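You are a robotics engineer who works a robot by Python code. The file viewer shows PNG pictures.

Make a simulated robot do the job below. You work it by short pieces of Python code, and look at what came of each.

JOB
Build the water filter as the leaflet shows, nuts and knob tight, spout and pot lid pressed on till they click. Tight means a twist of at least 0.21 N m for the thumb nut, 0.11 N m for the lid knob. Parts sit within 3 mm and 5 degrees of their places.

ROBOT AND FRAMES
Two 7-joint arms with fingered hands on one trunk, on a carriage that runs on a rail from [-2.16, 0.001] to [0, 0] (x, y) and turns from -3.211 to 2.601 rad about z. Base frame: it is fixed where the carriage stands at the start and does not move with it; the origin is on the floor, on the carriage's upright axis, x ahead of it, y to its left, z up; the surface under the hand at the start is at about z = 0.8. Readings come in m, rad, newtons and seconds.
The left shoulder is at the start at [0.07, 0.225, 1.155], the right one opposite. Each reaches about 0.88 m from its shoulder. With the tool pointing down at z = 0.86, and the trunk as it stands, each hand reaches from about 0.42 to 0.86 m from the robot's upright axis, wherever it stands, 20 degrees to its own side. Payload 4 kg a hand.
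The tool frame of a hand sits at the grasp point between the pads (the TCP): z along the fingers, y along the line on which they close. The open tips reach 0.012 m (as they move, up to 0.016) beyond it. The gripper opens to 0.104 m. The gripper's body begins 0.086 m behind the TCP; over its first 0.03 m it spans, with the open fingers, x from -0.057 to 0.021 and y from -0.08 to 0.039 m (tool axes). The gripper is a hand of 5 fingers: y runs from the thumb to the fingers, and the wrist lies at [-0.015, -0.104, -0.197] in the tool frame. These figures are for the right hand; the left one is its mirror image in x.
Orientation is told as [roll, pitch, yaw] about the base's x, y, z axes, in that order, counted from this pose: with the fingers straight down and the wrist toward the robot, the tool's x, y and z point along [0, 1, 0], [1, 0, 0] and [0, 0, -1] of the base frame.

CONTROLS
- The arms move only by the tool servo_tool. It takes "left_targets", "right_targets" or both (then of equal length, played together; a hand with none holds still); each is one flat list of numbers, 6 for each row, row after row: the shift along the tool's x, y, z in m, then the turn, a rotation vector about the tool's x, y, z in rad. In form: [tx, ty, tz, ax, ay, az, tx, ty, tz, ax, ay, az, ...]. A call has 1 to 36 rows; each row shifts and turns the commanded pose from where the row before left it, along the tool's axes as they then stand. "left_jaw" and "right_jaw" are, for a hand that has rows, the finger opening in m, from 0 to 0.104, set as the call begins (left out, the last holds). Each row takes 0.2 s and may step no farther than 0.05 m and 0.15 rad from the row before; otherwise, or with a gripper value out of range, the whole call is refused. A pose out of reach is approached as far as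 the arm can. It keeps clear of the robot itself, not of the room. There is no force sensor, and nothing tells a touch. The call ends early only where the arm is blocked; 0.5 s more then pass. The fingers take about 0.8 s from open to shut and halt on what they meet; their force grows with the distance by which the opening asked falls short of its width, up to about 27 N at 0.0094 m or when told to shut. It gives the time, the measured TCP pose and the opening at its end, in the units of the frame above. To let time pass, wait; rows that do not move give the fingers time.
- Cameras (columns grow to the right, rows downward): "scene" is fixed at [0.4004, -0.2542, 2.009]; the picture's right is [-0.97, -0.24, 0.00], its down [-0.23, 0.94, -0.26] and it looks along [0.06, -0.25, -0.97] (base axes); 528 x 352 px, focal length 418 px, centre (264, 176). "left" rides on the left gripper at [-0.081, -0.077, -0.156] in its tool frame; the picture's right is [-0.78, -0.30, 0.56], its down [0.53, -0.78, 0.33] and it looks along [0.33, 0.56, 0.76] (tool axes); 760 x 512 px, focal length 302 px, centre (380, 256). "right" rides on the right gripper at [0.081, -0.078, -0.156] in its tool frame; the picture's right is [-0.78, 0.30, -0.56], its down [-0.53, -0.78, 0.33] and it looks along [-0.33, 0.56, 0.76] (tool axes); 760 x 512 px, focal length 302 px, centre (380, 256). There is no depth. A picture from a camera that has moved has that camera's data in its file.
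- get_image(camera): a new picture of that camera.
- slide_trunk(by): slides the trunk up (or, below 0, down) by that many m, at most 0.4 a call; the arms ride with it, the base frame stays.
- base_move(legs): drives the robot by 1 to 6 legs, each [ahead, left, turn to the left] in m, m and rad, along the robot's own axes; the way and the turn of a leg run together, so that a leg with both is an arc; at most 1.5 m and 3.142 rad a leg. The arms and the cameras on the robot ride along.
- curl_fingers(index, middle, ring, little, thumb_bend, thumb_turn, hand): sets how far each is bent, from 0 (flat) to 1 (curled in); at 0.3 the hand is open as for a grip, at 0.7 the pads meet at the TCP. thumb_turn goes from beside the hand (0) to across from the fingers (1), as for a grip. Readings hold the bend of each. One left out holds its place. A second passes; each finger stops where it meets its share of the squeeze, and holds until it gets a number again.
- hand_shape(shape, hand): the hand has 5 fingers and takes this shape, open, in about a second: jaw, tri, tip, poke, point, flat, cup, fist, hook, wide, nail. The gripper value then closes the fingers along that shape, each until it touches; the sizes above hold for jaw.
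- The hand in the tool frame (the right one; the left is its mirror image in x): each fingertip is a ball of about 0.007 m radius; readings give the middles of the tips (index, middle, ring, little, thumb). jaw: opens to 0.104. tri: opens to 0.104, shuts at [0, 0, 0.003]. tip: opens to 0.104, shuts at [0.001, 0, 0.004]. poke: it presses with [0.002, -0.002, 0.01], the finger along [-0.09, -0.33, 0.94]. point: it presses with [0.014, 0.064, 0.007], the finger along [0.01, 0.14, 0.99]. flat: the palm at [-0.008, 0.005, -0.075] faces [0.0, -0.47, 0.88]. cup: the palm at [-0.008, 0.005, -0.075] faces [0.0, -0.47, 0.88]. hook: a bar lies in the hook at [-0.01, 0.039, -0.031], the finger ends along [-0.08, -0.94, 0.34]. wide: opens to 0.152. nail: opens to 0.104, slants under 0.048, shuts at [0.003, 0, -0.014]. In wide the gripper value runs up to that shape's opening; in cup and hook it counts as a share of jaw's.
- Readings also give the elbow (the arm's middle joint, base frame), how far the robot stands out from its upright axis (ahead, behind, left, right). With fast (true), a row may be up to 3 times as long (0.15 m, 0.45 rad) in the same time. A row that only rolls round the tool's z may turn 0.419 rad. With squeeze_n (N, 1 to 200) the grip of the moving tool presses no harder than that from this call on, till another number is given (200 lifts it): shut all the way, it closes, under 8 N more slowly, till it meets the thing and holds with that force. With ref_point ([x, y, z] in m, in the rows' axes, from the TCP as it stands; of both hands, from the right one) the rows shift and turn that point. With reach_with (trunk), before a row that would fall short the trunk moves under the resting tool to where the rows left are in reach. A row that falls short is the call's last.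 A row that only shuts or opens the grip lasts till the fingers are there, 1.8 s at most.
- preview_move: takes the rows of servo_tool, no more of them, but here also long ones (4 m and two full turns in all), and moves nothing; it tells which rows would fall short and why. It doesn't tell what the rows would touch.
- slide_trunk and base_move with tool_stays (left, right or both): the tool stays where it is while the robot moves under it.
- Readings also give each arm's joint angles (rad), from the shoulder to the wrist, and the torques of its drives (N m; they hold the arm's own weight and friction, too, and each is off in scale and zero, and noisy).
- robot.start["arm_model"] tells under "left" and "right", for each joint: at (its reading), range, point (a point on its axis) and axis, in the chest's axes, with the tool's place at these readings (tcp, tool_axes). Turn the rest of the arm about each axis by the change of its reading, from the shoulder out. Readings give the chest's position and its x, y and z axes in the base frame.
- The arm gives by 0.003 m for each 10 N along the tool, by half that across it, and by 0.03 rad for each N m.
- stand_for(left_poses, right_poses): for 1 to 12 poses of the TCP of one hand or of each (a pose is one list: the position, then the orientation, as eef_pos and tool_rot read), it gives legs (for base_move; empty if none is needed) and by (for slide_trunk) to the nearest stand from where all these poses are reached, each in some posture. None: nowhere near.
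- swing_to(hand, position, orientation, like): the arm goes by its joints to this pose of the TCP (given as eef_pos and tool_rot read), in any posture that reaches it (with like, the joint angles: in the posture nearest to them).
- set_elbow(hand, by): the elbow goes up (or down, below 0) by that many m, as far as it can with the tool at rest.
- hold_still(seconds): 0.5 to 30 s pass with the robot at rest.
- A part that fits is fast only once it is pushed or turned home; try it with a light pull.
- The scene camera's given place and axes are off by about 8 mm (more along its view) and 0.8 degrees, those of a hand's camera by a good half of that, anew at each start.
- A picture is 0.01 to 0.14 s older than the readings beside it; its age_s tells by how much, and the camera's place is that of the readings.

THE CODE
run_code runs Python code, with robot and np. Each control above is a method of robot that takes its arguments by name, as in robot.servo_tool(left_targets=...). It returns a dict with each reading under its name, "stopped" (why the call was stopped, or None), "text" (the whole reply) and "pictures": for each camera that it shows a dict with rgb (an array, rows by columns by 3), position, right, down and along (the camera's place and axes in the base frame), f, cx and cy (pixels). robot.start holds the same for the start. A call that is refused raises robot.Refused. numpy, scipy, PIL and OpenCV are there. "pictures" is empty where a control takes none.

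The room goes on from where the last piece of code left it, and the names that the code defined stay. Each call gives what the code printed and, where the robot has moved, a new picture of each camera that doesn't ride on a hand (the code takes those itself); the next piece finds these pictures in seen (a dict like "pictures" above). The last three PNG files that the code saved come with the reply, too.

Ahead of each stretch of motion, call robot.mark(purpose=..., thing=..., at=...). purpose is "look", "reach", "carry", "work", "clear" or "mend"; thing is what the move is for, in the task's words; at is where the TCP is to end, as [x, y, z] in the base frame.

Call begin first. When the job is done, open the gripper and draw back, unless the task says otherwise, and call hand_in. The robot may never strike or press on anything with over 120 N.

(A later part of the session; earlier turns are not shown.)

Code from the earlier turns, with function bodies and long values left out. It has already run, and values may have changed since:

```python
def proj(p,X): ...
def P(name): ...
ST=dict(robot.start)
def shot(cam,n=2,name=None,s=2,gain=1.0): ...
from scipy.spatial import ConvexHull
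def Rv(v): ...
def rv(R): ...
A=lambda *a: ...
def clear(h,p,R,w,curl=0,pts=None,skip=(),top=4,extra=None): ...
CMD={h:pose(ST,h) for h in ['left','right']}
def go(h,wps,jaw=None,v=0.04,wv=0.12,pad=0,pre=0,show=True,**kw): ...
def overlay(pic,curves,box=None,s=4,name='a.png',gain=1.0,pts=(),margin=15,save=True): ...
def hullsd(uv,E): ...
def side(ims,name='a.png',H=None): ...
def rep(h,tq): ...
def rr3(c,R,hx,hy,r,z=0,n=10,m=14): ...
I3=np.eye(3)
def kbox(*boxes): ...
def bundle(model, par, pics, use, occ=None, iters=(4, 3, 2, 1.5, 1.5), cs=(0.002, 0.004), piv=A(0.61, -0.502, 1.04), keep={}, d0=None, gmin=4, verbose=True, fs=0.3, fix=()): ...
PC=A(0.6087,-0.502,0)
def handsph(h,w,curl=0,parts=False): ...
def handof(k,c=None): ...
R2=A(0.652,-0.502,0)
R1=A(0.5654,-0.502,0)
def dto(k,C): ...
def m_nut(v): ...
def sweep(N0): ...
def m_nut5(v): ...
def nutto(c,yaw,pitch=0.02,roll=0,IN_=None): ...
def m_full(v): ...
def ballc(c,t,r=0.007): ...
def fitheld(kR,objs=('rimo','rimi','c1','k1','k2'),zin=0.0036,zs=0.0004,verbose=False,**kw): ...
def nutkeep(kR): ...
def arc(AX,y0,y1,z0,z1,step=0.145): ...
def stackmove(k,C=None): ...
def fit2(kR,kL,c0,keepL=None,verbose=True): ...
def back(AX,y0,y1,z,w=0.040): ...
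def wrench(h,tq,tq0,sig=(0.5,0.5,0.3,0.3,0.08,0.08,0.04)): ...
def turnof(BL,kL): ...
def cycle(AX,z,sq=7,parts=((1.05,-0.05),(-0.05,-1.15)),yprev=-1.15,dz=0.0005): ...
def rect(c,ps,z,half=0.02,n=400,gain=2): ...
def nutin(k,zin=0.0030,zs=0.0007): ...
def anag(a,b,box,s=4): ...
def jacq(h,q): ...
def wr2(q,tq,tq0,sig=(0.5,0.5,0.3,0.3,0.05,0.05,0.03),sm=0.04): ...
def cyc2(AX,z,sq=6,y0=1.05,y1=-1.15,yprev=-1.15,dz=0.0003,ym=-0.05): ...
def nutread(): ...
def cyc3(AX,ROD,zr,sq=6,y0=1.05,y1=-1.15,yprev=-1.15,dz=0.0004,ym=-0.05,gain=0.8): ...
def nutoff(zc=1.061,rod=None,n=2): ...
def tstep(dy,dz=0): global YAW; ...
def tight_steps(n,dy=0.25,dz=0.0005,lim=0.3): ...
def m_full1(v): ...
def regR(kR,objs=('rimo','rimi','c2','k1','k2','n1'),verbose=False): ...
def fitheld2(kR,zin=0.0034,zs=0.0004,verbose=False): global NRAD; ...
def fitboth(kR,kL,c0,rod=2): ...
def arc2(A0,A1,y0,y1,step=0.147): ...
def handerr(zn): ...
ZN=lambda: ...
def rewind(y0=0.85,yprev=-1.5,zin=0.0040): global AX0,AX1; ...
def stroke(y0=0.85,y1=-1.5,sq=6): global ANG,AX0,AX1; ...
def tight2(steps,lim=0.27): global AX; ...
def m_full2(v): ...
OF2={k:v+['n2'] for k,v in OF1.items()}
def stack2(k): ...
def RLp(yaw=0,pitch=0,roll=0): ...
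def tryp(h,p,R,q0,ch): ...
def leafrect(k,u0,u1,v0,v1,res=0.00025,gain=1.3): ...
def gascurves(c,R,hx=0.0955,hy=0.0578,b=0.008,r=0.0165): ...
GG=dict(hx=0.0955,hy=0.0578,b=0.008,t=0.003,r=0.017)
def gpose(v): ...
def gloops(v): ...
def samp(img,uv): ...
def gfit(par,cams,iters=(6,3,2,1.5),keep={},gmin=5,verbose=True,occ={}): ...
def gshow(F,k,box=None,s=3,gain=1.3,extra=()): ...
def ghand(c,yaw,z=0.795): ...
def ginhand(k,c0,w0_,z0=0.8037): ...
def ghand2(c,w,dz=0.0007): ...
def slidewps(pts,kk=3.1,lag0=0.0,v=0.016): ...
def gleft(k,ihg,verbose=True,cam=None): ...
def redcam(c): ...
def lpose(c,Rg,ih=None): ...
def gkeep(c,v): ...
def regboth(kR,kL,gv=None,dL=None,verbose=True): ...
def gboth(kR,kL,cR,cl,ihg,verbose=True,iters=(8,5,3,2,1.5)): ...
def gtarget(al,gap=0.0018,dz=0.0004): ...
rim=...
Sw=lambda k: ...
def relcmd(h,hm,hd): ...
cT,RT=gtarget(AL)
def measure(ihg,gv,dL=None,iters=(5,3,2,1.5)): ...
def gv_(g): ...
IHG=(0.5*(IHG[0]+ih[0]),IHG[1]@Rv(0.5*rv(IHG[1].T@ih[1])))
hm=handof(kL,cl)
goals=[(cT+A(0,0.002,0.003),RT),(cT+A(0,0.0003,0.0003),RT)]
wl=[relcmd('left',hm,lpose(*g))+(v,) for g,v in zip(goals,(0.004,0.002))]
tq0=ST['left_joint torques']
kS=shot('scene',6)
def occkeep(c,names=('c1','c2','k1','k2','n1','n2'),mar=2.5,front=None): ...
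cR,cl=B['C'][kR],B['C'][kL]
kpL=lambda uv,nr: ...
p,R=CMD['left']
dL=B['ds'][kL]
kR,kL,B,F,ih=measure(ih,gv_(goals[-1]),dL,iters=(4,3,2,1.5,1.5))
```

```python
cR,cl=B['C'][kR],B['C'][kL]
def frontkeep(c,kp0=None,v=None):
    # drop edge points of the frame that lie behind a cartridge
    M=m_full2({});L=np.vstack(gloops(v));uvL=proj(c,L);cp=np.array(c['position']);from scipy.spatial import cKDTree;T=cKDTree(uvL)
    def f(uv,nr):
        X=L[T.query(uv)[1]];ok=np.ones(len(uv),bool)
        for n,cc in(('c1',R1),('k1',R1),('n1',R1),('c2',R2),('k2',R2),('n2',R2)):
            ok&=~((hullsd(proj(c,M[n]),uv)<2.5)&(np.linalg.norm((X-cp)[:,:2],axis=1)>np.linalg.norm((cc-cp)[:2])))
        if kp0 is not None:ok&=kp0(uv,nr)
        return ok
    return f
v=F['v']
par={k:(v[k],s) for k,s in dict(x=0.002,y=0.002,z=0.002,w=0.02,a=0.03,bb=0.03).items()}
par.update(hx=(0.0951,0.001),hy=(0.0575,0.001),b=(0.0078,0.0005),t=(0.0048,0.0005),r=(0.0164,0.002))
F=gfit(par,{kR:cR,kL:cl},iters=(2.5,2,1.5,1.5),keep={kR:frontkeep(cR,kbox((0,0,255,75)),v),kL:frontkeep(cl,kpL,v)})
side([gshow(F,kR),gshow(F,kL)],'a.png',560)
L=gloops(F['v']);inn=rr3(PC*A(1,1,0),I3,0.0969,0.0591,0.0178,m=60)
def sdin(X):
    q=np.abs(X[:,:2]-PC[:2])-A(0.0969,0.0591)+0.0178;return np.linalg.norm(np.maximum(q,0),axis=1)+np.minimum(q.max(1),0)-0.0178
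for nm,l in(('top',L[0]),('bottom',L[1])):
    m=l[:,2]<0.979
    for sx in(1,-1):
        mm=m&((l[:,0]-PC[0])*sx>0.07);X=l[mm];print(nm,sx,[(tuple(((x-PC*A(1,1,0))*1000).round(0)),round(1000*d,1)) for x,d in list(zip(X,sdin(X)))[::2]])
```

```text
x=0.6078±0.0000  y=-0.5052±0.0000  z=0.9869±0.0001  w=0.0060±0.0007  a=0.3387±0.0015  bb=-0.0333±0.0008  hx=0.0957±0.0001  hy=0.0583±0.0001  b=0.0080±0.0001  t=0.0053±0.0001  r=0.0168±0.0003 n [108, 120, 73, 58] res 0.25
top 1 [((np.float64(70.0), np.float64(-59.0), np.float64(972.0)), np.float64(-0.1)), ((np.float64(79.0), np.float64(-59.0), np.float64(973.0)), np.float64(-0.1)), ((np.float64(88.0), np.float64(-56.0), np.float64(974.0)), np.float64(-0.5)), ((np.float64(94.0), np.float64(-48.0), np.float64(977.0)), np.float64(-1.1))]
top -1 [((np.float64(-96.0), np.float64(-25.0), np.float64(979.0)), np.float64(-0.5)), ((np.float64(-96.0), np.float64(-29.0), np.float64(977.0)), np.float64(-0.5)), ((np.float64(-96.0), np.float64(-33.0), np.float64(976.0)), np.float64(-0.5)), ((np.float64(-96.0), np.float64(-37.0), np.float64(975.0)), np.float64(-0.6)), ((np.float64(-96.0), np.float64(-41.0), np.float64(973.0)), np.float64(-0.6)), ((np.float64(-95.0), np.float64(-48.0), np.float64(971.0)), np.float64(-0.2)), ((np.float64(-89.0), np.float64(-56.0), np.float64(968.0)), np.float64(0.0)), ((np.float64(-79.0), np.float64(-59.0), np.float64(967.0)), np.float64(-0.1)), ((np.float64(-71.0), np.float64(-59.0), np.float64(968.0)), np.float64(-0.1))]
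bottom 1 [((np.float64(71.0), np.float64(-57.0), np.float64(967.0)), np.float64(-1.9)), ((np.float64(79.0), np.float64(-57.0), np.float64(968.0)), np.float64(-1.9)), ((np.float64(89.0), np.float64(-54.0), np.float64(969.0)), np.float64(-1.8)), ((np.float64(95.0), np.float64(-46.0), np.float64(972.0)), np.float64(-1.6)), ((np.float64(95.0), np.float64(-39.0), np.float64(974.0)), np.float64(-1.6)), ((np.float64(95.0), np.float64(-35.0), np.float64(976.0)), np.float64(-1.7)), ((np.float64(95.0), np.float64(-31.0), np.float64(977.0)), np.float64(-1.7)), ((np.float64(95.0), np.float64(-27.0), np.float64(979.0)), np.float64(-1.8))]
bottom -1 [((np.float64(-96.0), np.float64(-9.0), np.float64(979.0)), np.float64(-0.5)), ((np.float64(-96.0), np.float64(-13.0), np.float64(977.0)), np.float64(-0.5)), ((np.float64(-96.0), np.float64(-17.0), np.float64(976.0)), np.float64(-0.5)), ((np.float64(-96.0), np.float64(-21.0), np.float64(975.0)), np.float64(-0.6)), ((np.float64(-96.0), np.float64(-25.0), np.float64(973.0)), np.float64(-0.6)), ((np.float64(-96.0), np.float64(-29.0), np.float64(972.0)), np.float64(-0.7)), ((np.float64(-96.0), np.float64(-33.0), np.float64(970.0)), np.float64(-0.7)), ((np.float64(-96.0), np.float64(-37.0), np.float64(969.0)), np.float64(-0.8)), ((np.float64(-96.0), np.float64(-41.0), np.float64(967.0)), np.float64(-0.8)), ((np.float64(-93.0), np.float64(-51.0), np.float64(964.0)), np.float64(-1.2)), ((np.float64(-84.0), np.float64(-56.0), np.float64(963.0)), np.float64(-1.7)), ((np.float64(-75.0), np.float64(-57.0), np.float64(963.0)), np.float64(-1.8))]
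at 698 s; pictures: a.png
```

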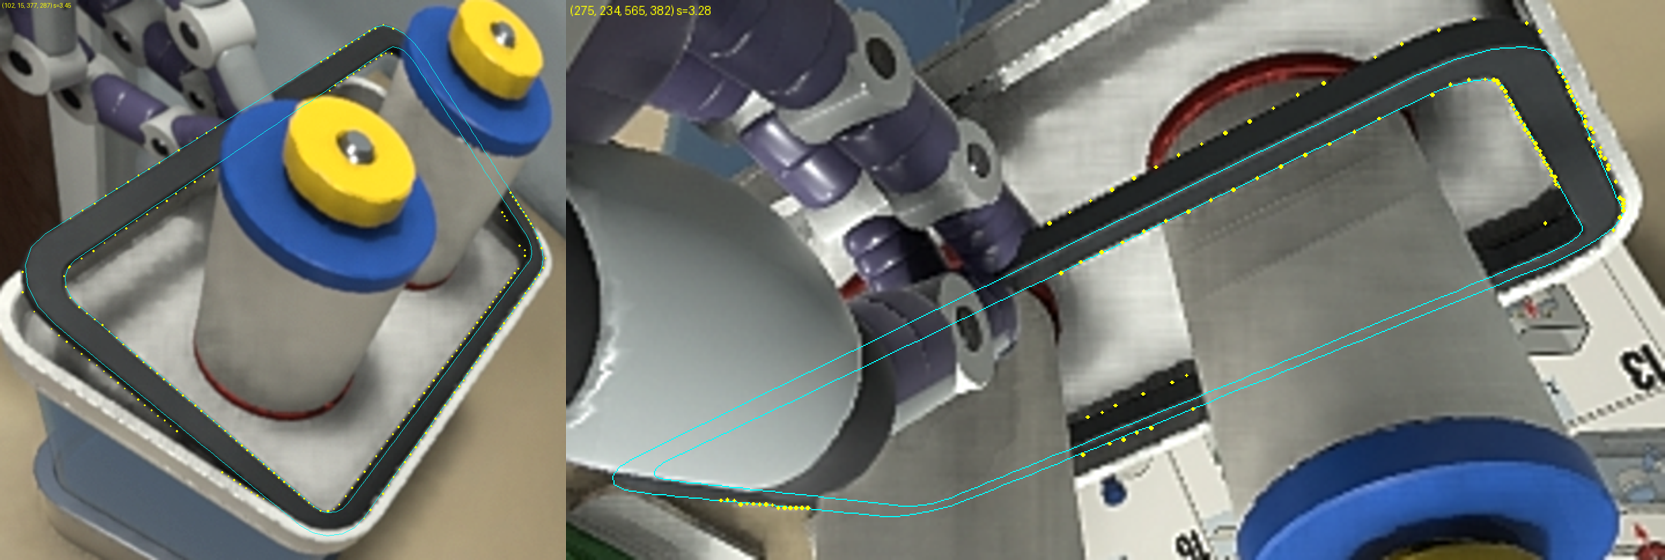

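```python
GG.update(hx=0.0956,hy=0.0581,b=0.008,t=0.0051,r=0.0167)
p,R=CMD['left']
robot.mark(purpose='clear',thing='gasket',at=[0.608,-0.39,1.01])
go('left',[(p+A(0.0005,0.015,0.0),R,0.008),(p+A(0.001,0.06,0.004),R,0.02)],jaw=0.009,pre=2,pad=1)
kR=shot('right',3);kL=shot('left',3,'l.png',2);kS=shot('scene',6)
side([overlay(kR,[],box=(90,30,380,300),s=3,save=False,gain=1.2),overlay(kS,[],box=(160,120,270,215),s=8,save=False,gain=1.2)],'b.png',760)
```

```text
left t 701.0 pos [ 0.6071 -0.3889  1.0103] err mm [-1.2  0.9 -1.9] rot err [-0.001  0.001 -0.005] w 0.0089 
  q [1.391, 0.194, -1.042, 1.061, 1.358, -1.358, 2.857] el [0.4851, 0.0449, 1.083] chest z 1.1315 
  tq [19.17, -1.61, 5.56, 2.05, 0.28, 0.48, -0.05]
pic R396
pic L397
pic S398
at 701 s; pictures: scene, l.png, b.png
```

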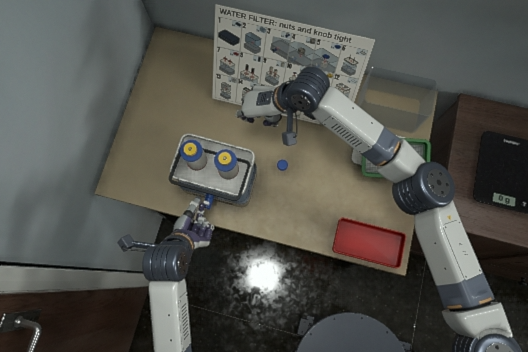

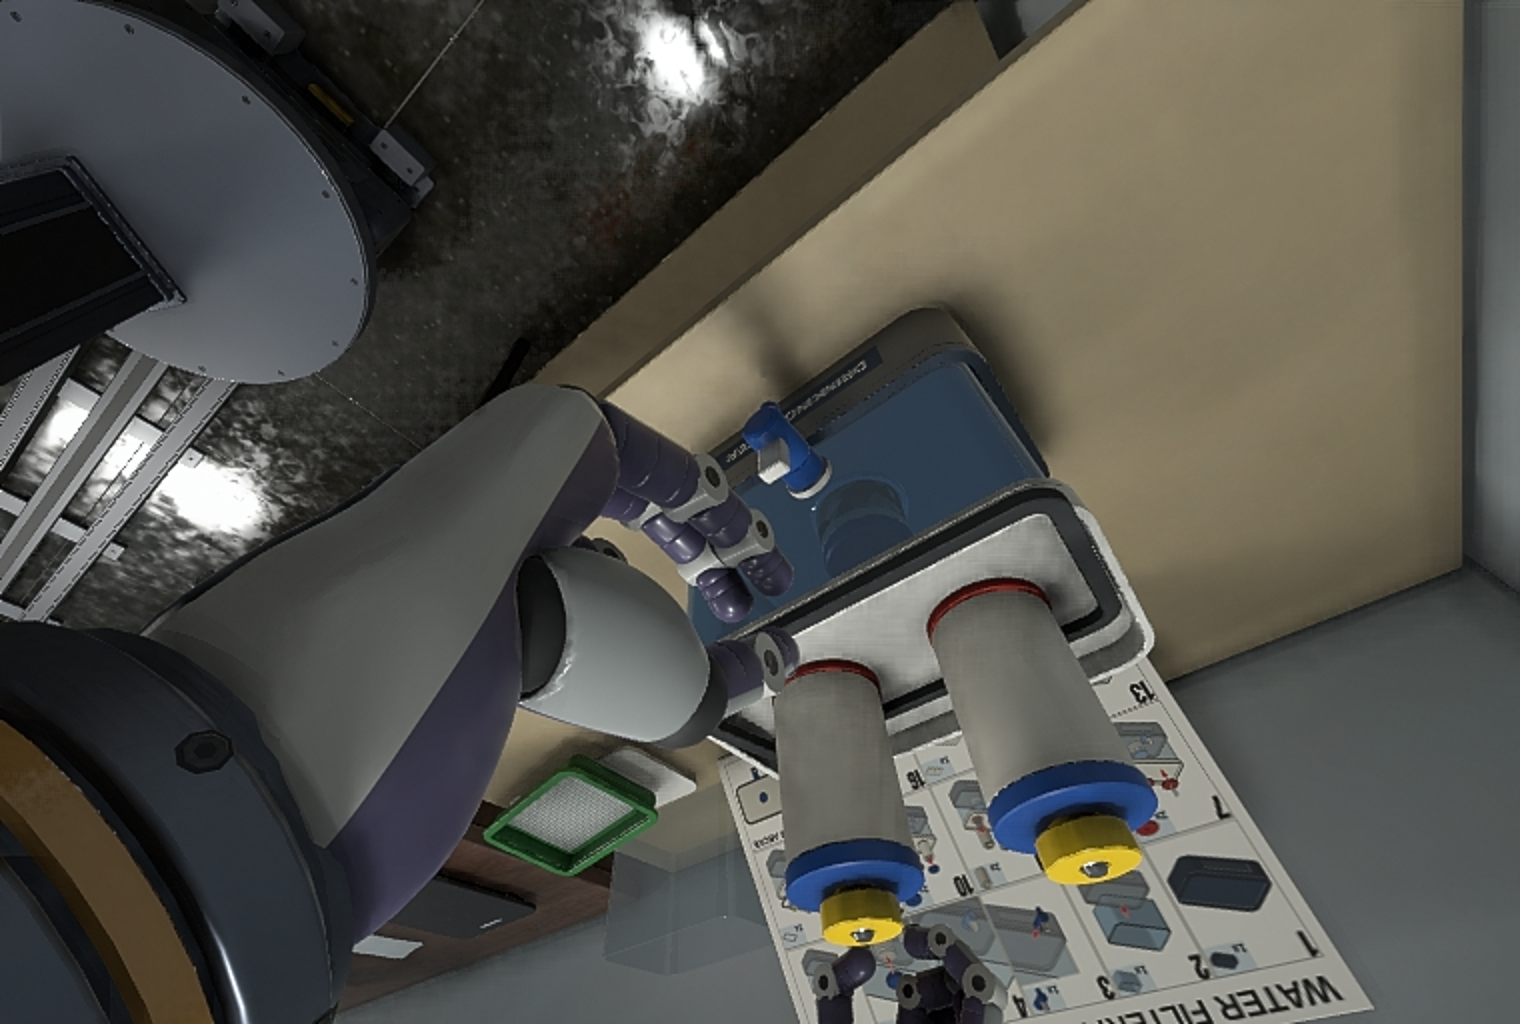

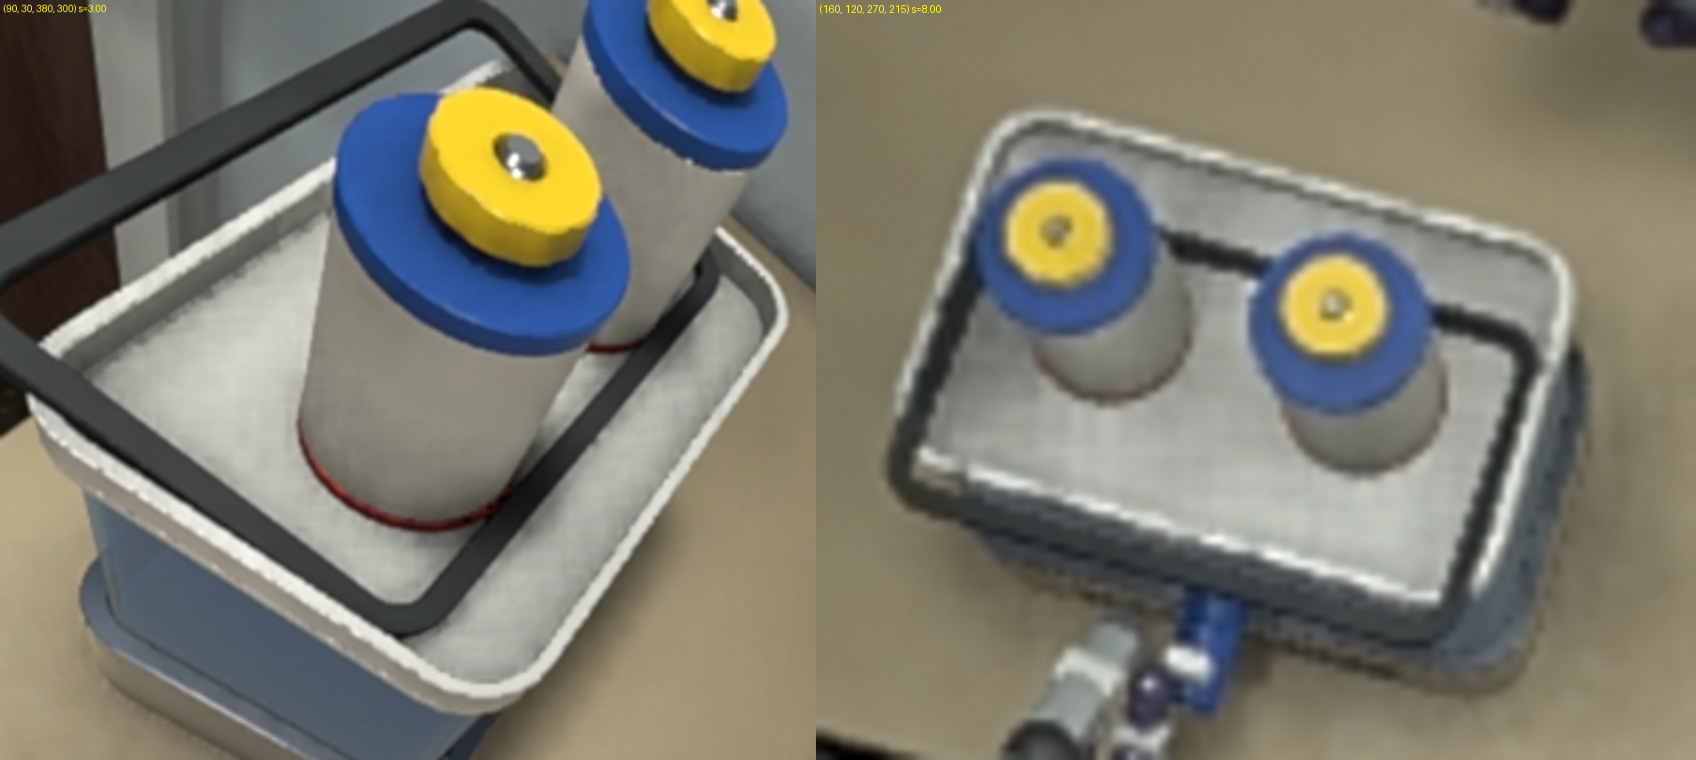

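```python
gv=dict(x=PC[0],y=PC[1]+0.022,z=0.973,w=0,a=0.135,bb=0)
B=bundle(m_full2,dict(kz=(1.0477,0.0001)),[kR,kL],{kR:['rimo','rimi','c1','c2','k1','k2','n1','n2'],kL:['rimo','rimi','c1','c2','k1','k2','n1','n2']},OF2,d0={kR:dto(kR,cR),kL:B['ds'][[k for k in B['ds'] if k[0]=='L'][0]]},keep={kR:gkeep(cR,gv),kL:gkeep(P(kL),gv)},cs=(0.003,0.01))
cR,cl=B['C'][kR],B['C'][kL]
par={k:(gv[k],s) for k,s in dict(x=0.002,y=0.003,z=0.002,w=0.02,a=0.03,bb=0.02).items()}
F=gfit(par,{kR:cR,kL:cl},iters=(5,3,2,1.5),keep={kR:frontkeep(cR,None,gv),kL:frontkeep(cl,kpL,gv)})
side([gshow(F,kR),gshow(F,kL)],'a.png',560)
c,Rg=gpose(F['v']);print('front face',c+Rg@A(0,GG['hy'],GG['t']/2),c+Rg@A(0,GG['hy'],-GG['t']/2),'rear',c+Rg@A(0,-GG['hy'],-GG['t']/2))
hm=handof(kL,cl);print(hm[0],hm[1].round(3),ST['left_fingertips'])
```

```text
kz=1.0475±0.0001
{'R396': [-1.4, 0.1, -2.0, 2.0, 2.4, 22.5], 'L397': [1.6, 2.1, -0.8, 0.8, 0.8, 23.9]} [('R396', 'rimo', 155, 0.15), ('R396', 'rimi', 150, 0.35), ('R396', 'c1', 48, 0.43), ('R396', 'c2', 47, 0.19), ('R396', 'k1', 150, 0.23), ('R396', 'k2', 112, 0.24), ('R396', 'n1', 128, 0.17), ('R396', 'n2', 97, 0.25), ('L397', 'rimo', 66, 0.14), ('L397', 'rimi', 113, 0.23), ('L397', 'c1', 86, 0.18), ('L397', 'c2', 82, 0.14), ('L397', 'k1', 85, 0.35), ('L397', 'k2', 103, 0.33), ('L397', 'n1', 58, 0.3), ('L397', 'n2', 72, 0.28)]
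x=0.6082±0.0000  y=-0.4799±0.0000  z=0.9741±0.0001  w=-0.0031±0.0007  a=0.1517±0.0011  bb=0.0004±0.0007 n [108, 119, 72, 90] res 0.25
front face [ 0.6084 -0.4229  0.9854] [ 0.6084 -0.4221  0.9804] rear [ 0.608  -0.5369  0.9628]
[ 0.6061 -0.3879  1.0094] [[-0.999 -0.048  0.019]
 [-0.034  0.341 -0.939]
 [ 0.038 -0.939 -0.342]] [[-0.0081, 0.011, 0.004], [0.0087, 0.0106, 0.0043], [0.0254, -0.0072, -0.0565], [0.0356, -0.0083, -0.0627], [0.0001, -0.0123, 0.0023]]
at 701 s; pictures: a.png
```

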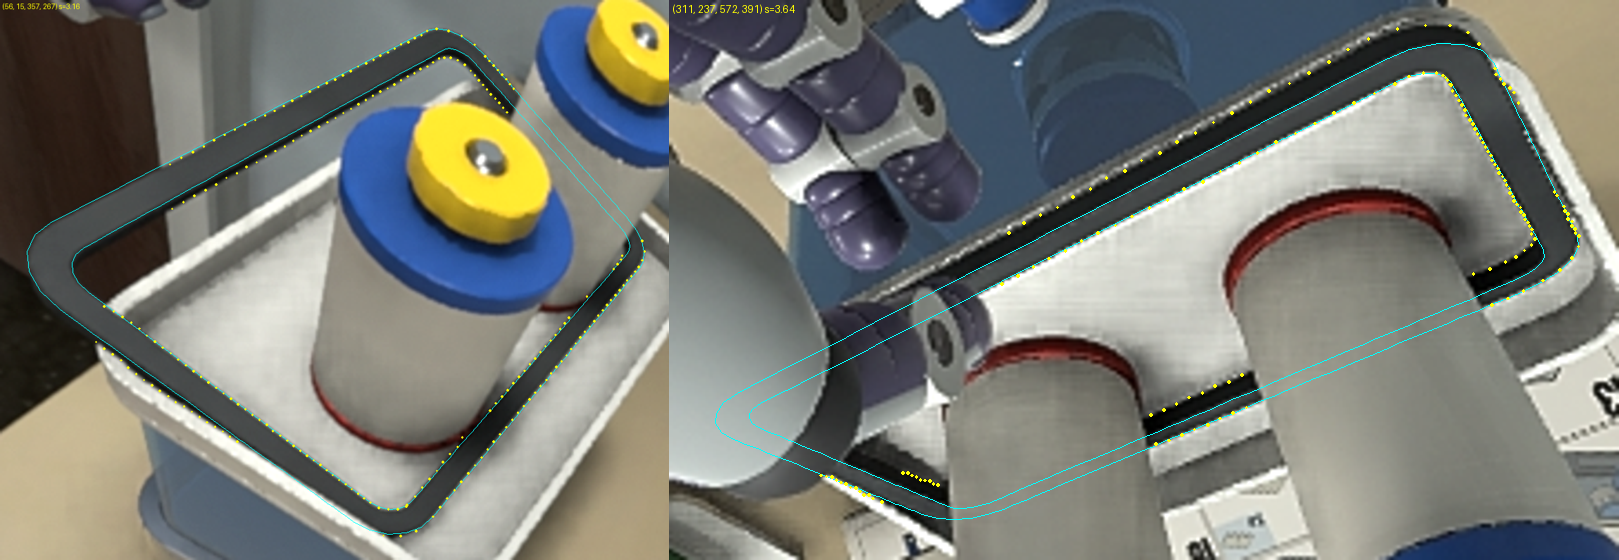

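```python
TH=A(0.0,-0.0168,0.0025);Rp=RLp(0,0.35)
def thumbto(x,y,z):return A(x,y,z)-Rp@TH,Rp
gl=[thumbto(0.6083,-0.402,0.990),thumbto(0.6083,-0.412,0.9868),thumbto(0.6083,-0.426,0.9842),thumbto(0.6083,-0.4362,0.9828)]
for g in gl:
    S=handsph('left',0.018,2);print(clear('left',*g,0.018,2,None,('plate','table'),2),min((round(1000*float((np.linalg.norm((v[:,:3]@g[1].T+g[0])[:,None]-rim[None],axis=-1)-v[:,3][:,None]).min()),1),k) for k,v in S.items()))
wl=[relcmd('left',hm,g)+(v,) for g,v in zip(gl,(0.015,0.008,0.005,0.003))]
robot.mark(purpose='mend',thing='gasket (push it into the rim)',at=[float(x) for x in wl[-1][0].round(3)])
go('left',wl[:2],jaw=0.018,pad=0)
kL=shot('left',2);kR=shot('right',2)
B=bundle(m_full2,dict(kz=(1.0477,0.0001)),[kL],{kL:['rimo','rimi','c1','c2','k1','k2','n1','n2']},OF2,d0={kL:B['ds'][[k for k in B['ds'] if k[0]=='L'][0]]},keep={kL:gkeep(P(kL),F['v'])},cs=(0.003,0.01))
cl=B['C'][kL];hm=handof(kL,cl);th=hm[0]+hm[1]@np.array(ST['left_fingertips'][4]);print('thumb',th,ST['left_fingertips'][4])
c2=dict(cR);c2['rgb']=P(kR)['rgb']
side([overlay(c2,[ballc(c2,th),gloops(F['v'])[0]],box=(90,0,260,130),s=6,save=False,gain=1.5),overlay(cl,[ballc(cl,th),gloops(F['v'])[0]],box=(320,260,470,380),s=6,save=False,gain=1.5)],'a.png',700)
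```

```text
[(33, 'middle', 'spout'), (36, 'index', 'spout')] (32.5, 'thumb')
[(26, 'middle', 'spout'), (29, 'index', 'spout')] (22.0, 'thumb')
[(21, 'middle', 'spout'), (22, 'index', 'tank')] (8.3, 'thumb')
[(12, 'index', 'tank'), (12, 'middle', 'tank')] (0.4, 'thumb')
left t 702.5 pos [ 0.611  -0.4057  0.974 ] err mm [ 0.8  0.2 -0.7] rot err [0.001 0.003 0.001] w 0.0178 
  q [1.349, 0.145, -1.061, 0.986, 1.316, -1.29, 2.773] el [0.4766, 0.0306, 1.0676] chest z 1.1315 
  tq [19.32, -0.74, 4.93, 2.75, 0.12, 0.45, 0.01]
pic L399
pic R400
kz=1.0471±0.0001
{'L399': [2.4, 0.5, -1.9, 0.0, 1.8, 23.9]} [('L399', 'rimo', 59, 0.26), ('L399', 'rimi', 58, 0.44), ('L399', 'c1', 100, 0.14), ('L399', 'c2', 92, 0.11), ('L399', 'k1', 80, 0.21), ('L399', 'k2', 114, 0.35), ('L399', 'n2', 90, 0.26)]
thumb [ 0.6096 -0.4143  0.9852] [-0.0006, -0.0161, 0.0034]
at 703 s; pictures: scene, a.png
```

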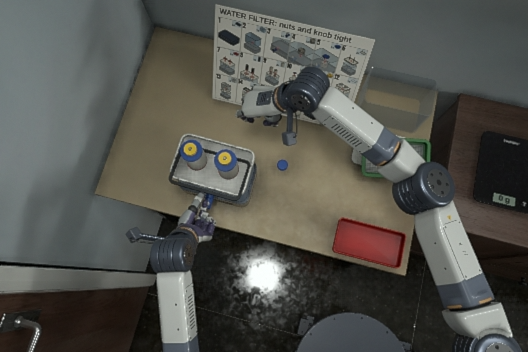

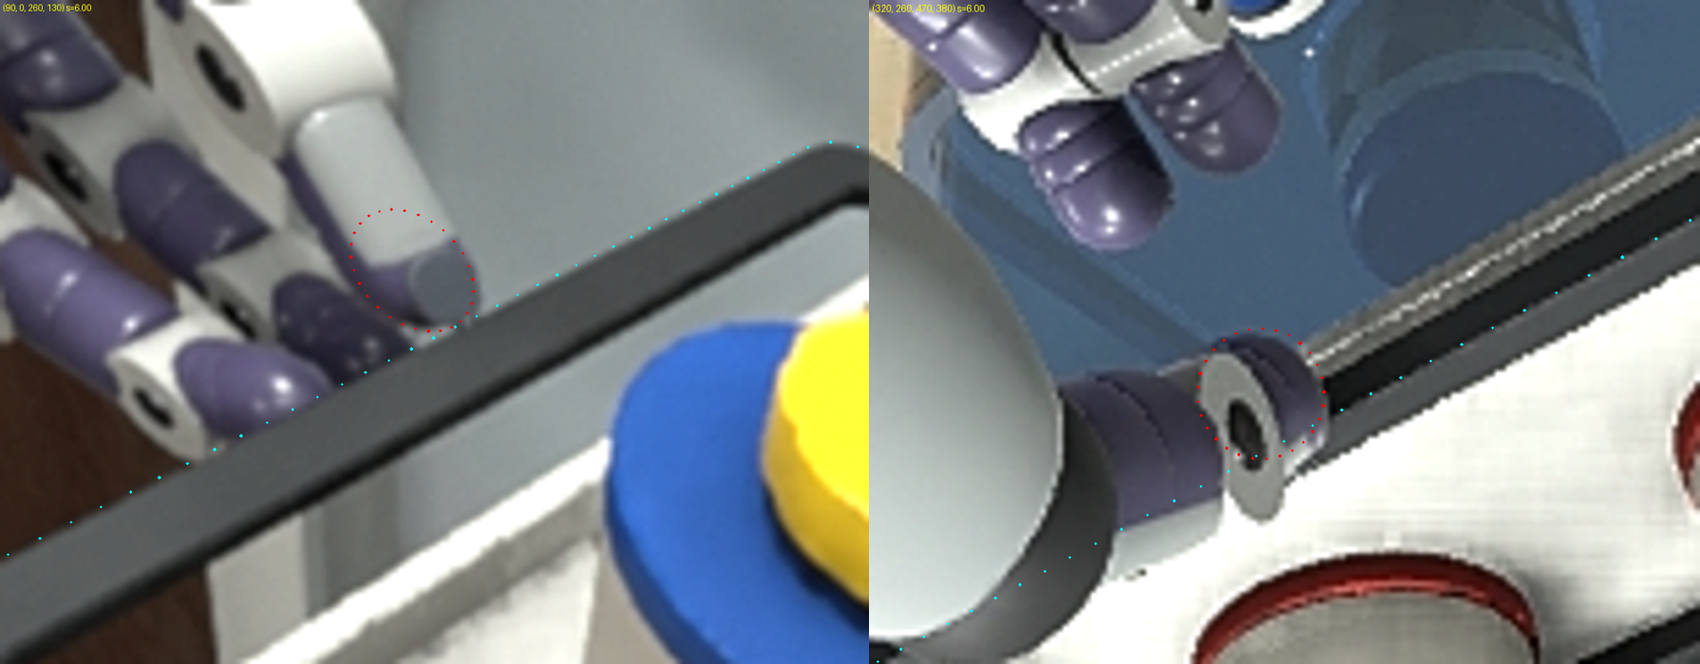

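```python
TH=A(0.0,-0.0164,0.003)
gl=[thumbto(0.6087,-0.426,0.9838),thumbto(0.6087,-0.4365,0.9826)]
wl=[relcmd('left',hm,g)+(v,) for g,v in zip(gl,(0.004,0.003))]
tq0=ST['left_joint torques']
go('left',wl,pad=1);rep('left',tq0)
kR=shot('right',3);kL=shot('left',3);kS=shot('scene',6)
side([overlay(kR,[],box=(90,30,380,300),s=3,save=False,gain=1.2),overlay(kS,[],box=(160,120,270,215),s=8,save=False,gain=1.2)],'b.png',760)
side([overlay(kL,[],box=(300,200,620,440),s=4,save=False,gain=1.4)],'a.png',760)
```

```text
left t 704.6 pos [ 0.6096 -0.4284  0.9703] err mm [ 0.2  0.  -1.4] rot err [ 0.004 -0.002  0.003] w 0.0173 
  q [1.368, 0.07, -1.065, 0.876, 1.302, -1.267, 2.738] el [0.4659, 0.0055, 1.0707] chest z 1.1315 
  tq [19.29, -0.87, 4.61, 3.02, 0.15, 0.46, 0.02]
pos [ 0.6096 -0.4284  0.9703] err [ 0.2  0.  -1.4] rot [ 0.004 -0.002  0.003] F [ 0.5 -0.3  0. ] w 0.0173
pic R401
pic L402
pic S403
at 705 s; pictures: scene, b.png, a.png
```

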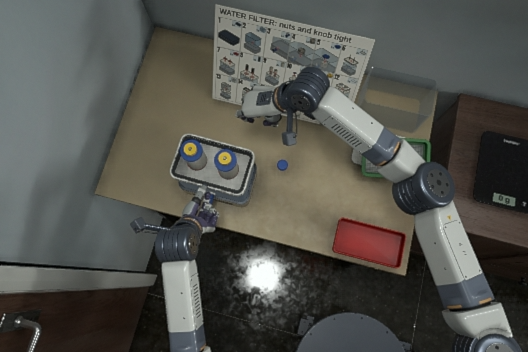

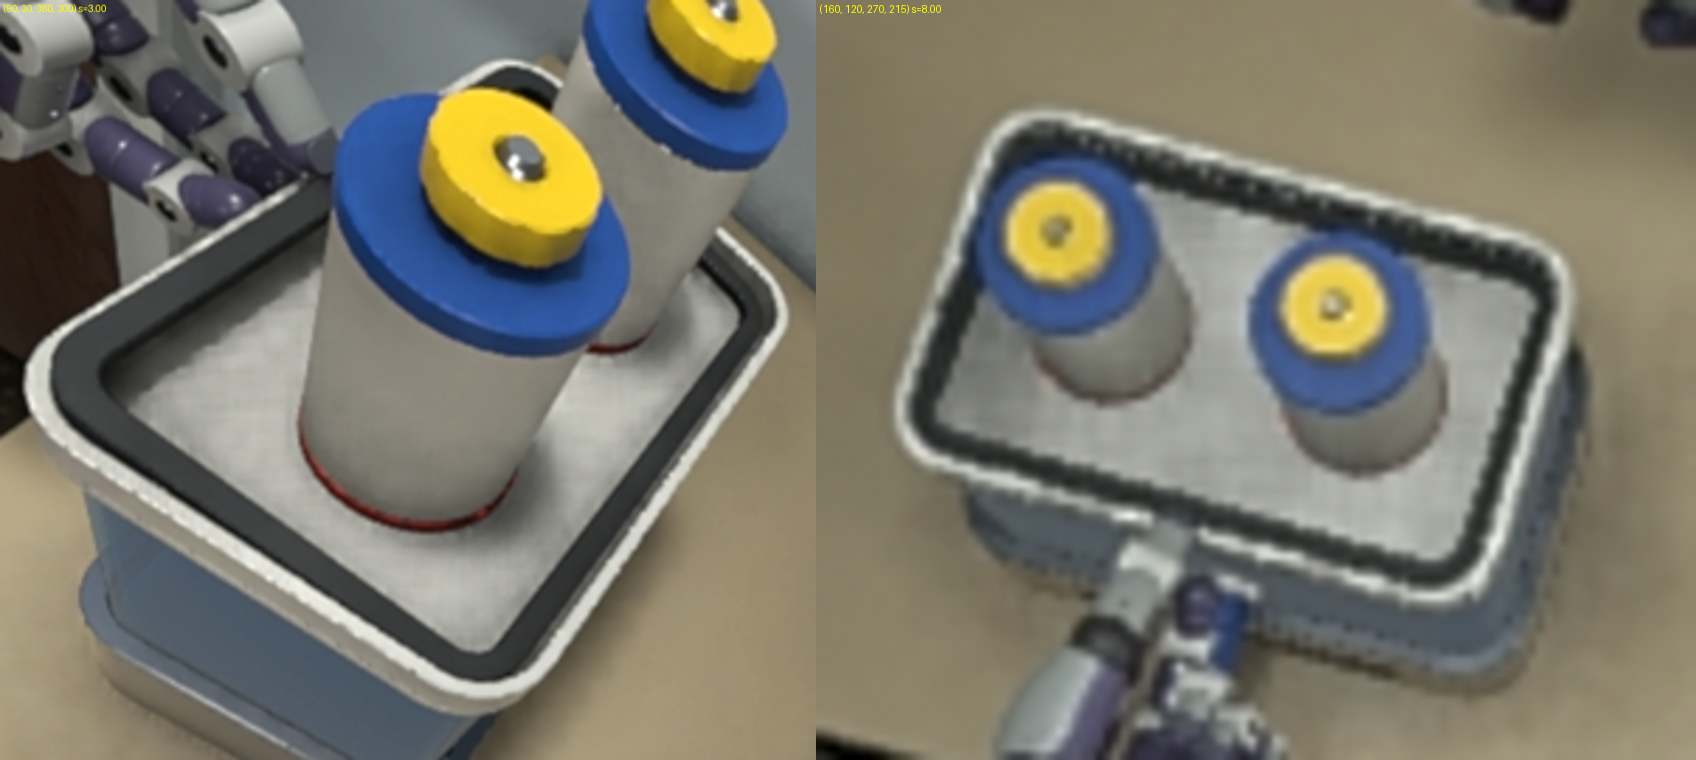

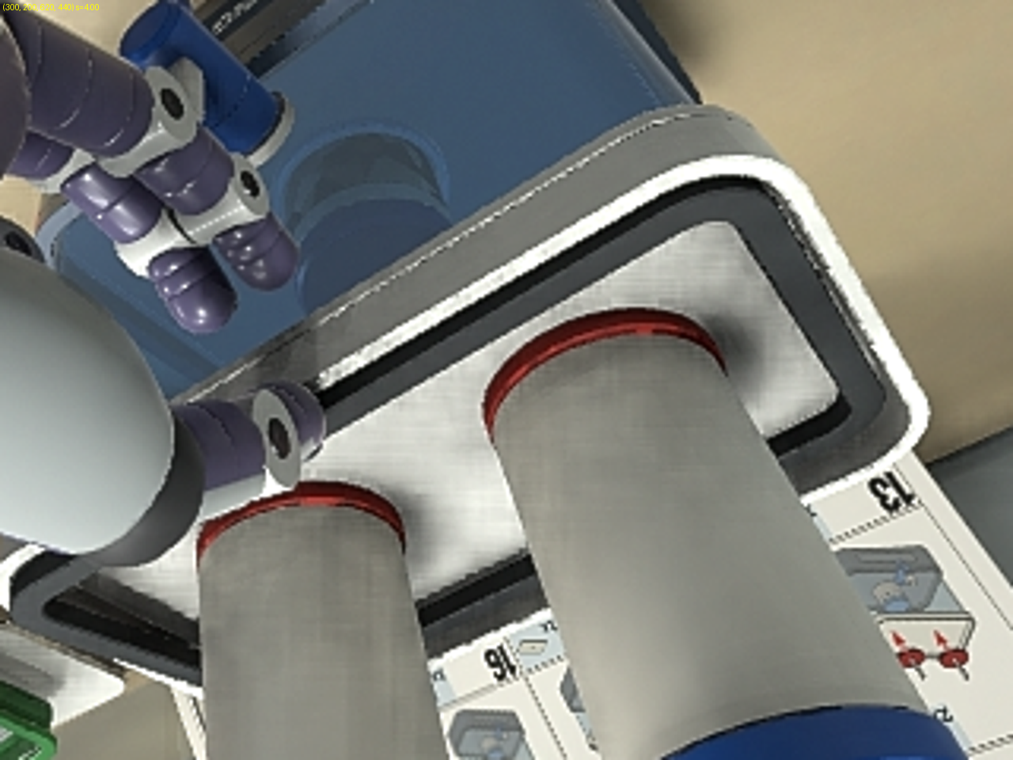

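```python
def gmeas(kR,kL,gv,dL):
    B=bundle(m_full2,dict(kz=(1.0477,0.0001)),[kR,kL],{kR:['rimo','c1','c2','k1','k2','n1','n2'],kL:['rimo','c1','c2','k1','k2','n1','n2']},OF2,d0={kR:dto(kR,cR),kL:dL},cs=(0.003,0.01),verbose=False)
    a,b=B['C'][kR],B['C'][kL]
    par={k:(gv[k],s) for k,s in dict(x=0.002,y=0.002,z=0.003,w=0.02,a=0.06,bb=0.03).items()}
    inner=lambda c:(lambda uv,nr:((proj(c,A(gv['x'],gv['y'],gv['z']))-uv)*nr).sum(1)>0)
    both=lambda f,g:(lambda uv,nr:f(uv,nr)&g(uv,nr))
    F=gfit(par,{kR:a,kL:b},iters=(4,3,2,1.5),keep={kR:both(frontkeep(a,None,gv),inner(a)),kL:both(frontkeep(b,kpL,gv),inner(b))})
    c,Rg=gpose(F['v'])
    for sx in(1,-1):print('front bottom',(c+Rg@A(sx*0.079,GG['hy'],-GG['t']/2)).round(4),'rear bottom',(c+Rg@A(sx*0.079,-GG['hy'],-GG['t']/2)).round(4))
    return B,F
dL=B['ds'][[k for k in B['ds'] if k[0]=='L'][0]]
B,F=gmeas(kR,kL,dict(x=PC[0],y=PC[1]+0.001,z=0.971,w=0,a=0.105,bb=0),dL)
cl=B['C'][kL];hm=handof(kL,cl);th=hm[0]+hm[1]@np.array(ST['left_fingertips'][4]);print('thumb',th)
side([gshow(F,kR),gshow(F,kL)],'a.png',560)
```

```text
x=0.6080±0.0000  y=-0.5012±0.0001  z=0.9718±0.0001  w=0.0026±0.0011  a=0.1025±0.0015  bb=0.0192±0.0010 n [0, 111, 0, 95] res 0.16
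front bottom [ 0.6869 -0.4429  0.9737] rear bottom [ 0.6871 -0.5584  0.9618]
front bottom [ 0.5289 -0.4434  0.9768] rear bottom [ 0.5291 -0.559   0.9649]
thumb [ 0.6089 -0.4363  0.9829]
at 705 s; pictures: a.png
```

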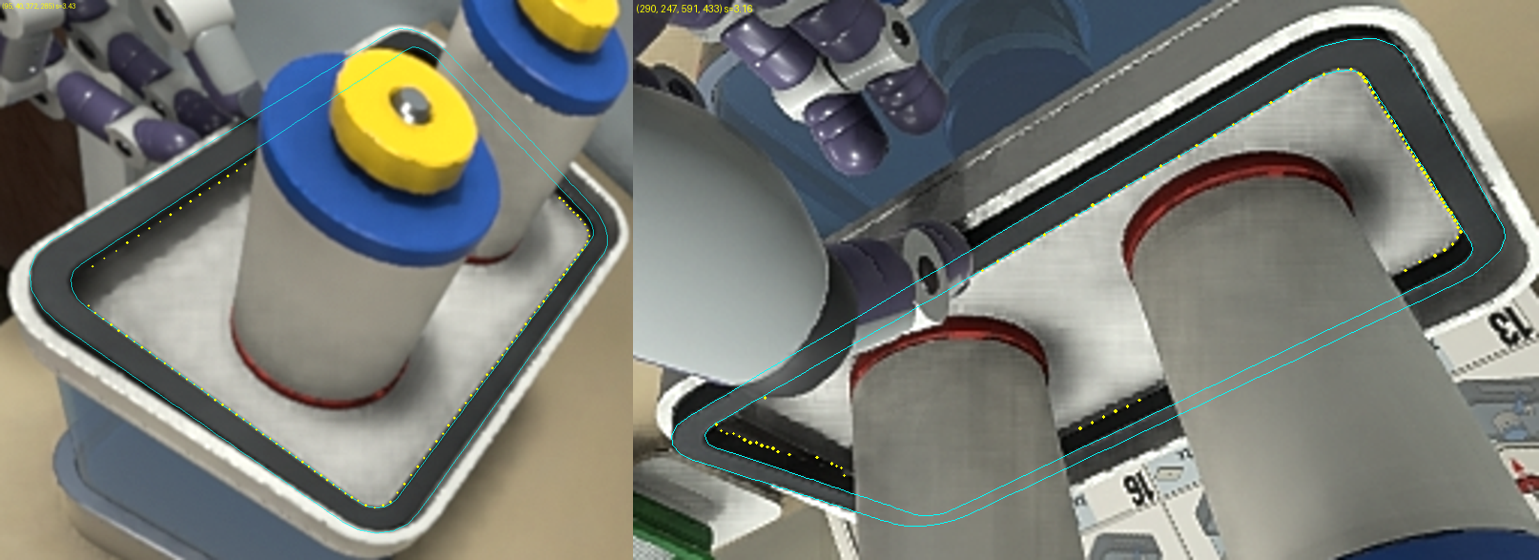

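```python
p,R=CMD['left']
go('left',[(p+A(0.0003,-0.0017,0.0),R),(p+A(0.0003,-0.0017,0.0),R),(p+A(0,0.004,0.001),R,0.003),(p+A(0,0.02,0.006),R,0.01)],pad=1)
kR=shot('right',3);kL=shot('left',3)
side([overlay(kR,[],box=(90,30,380,300),s=3,save=False,gain=1.2),overlay(kL,[],box=(300,200,620,440),s=3.4,save=False,gain=1.4)],'b.png',760)
```

```text
left t 706.2 pos [ 0.6081 -0.4079  0.9767] err mm [-1.3  0.5 -1. ] rot err [ 0.004 -0.002  0.003] w 0.0173 
  q [1.349, 0.138, -1.054, 0.988, 1.3, -1.295, 2.78] el [0.4778, 0.031, 1.0677] chest z 1.1315 
  tq [19.55, -1.71, 5.41, 2.38, 0.3, 0.44, -0.09]
pic R404
pic L405
at 706 s; pictures: scene, b.png
```

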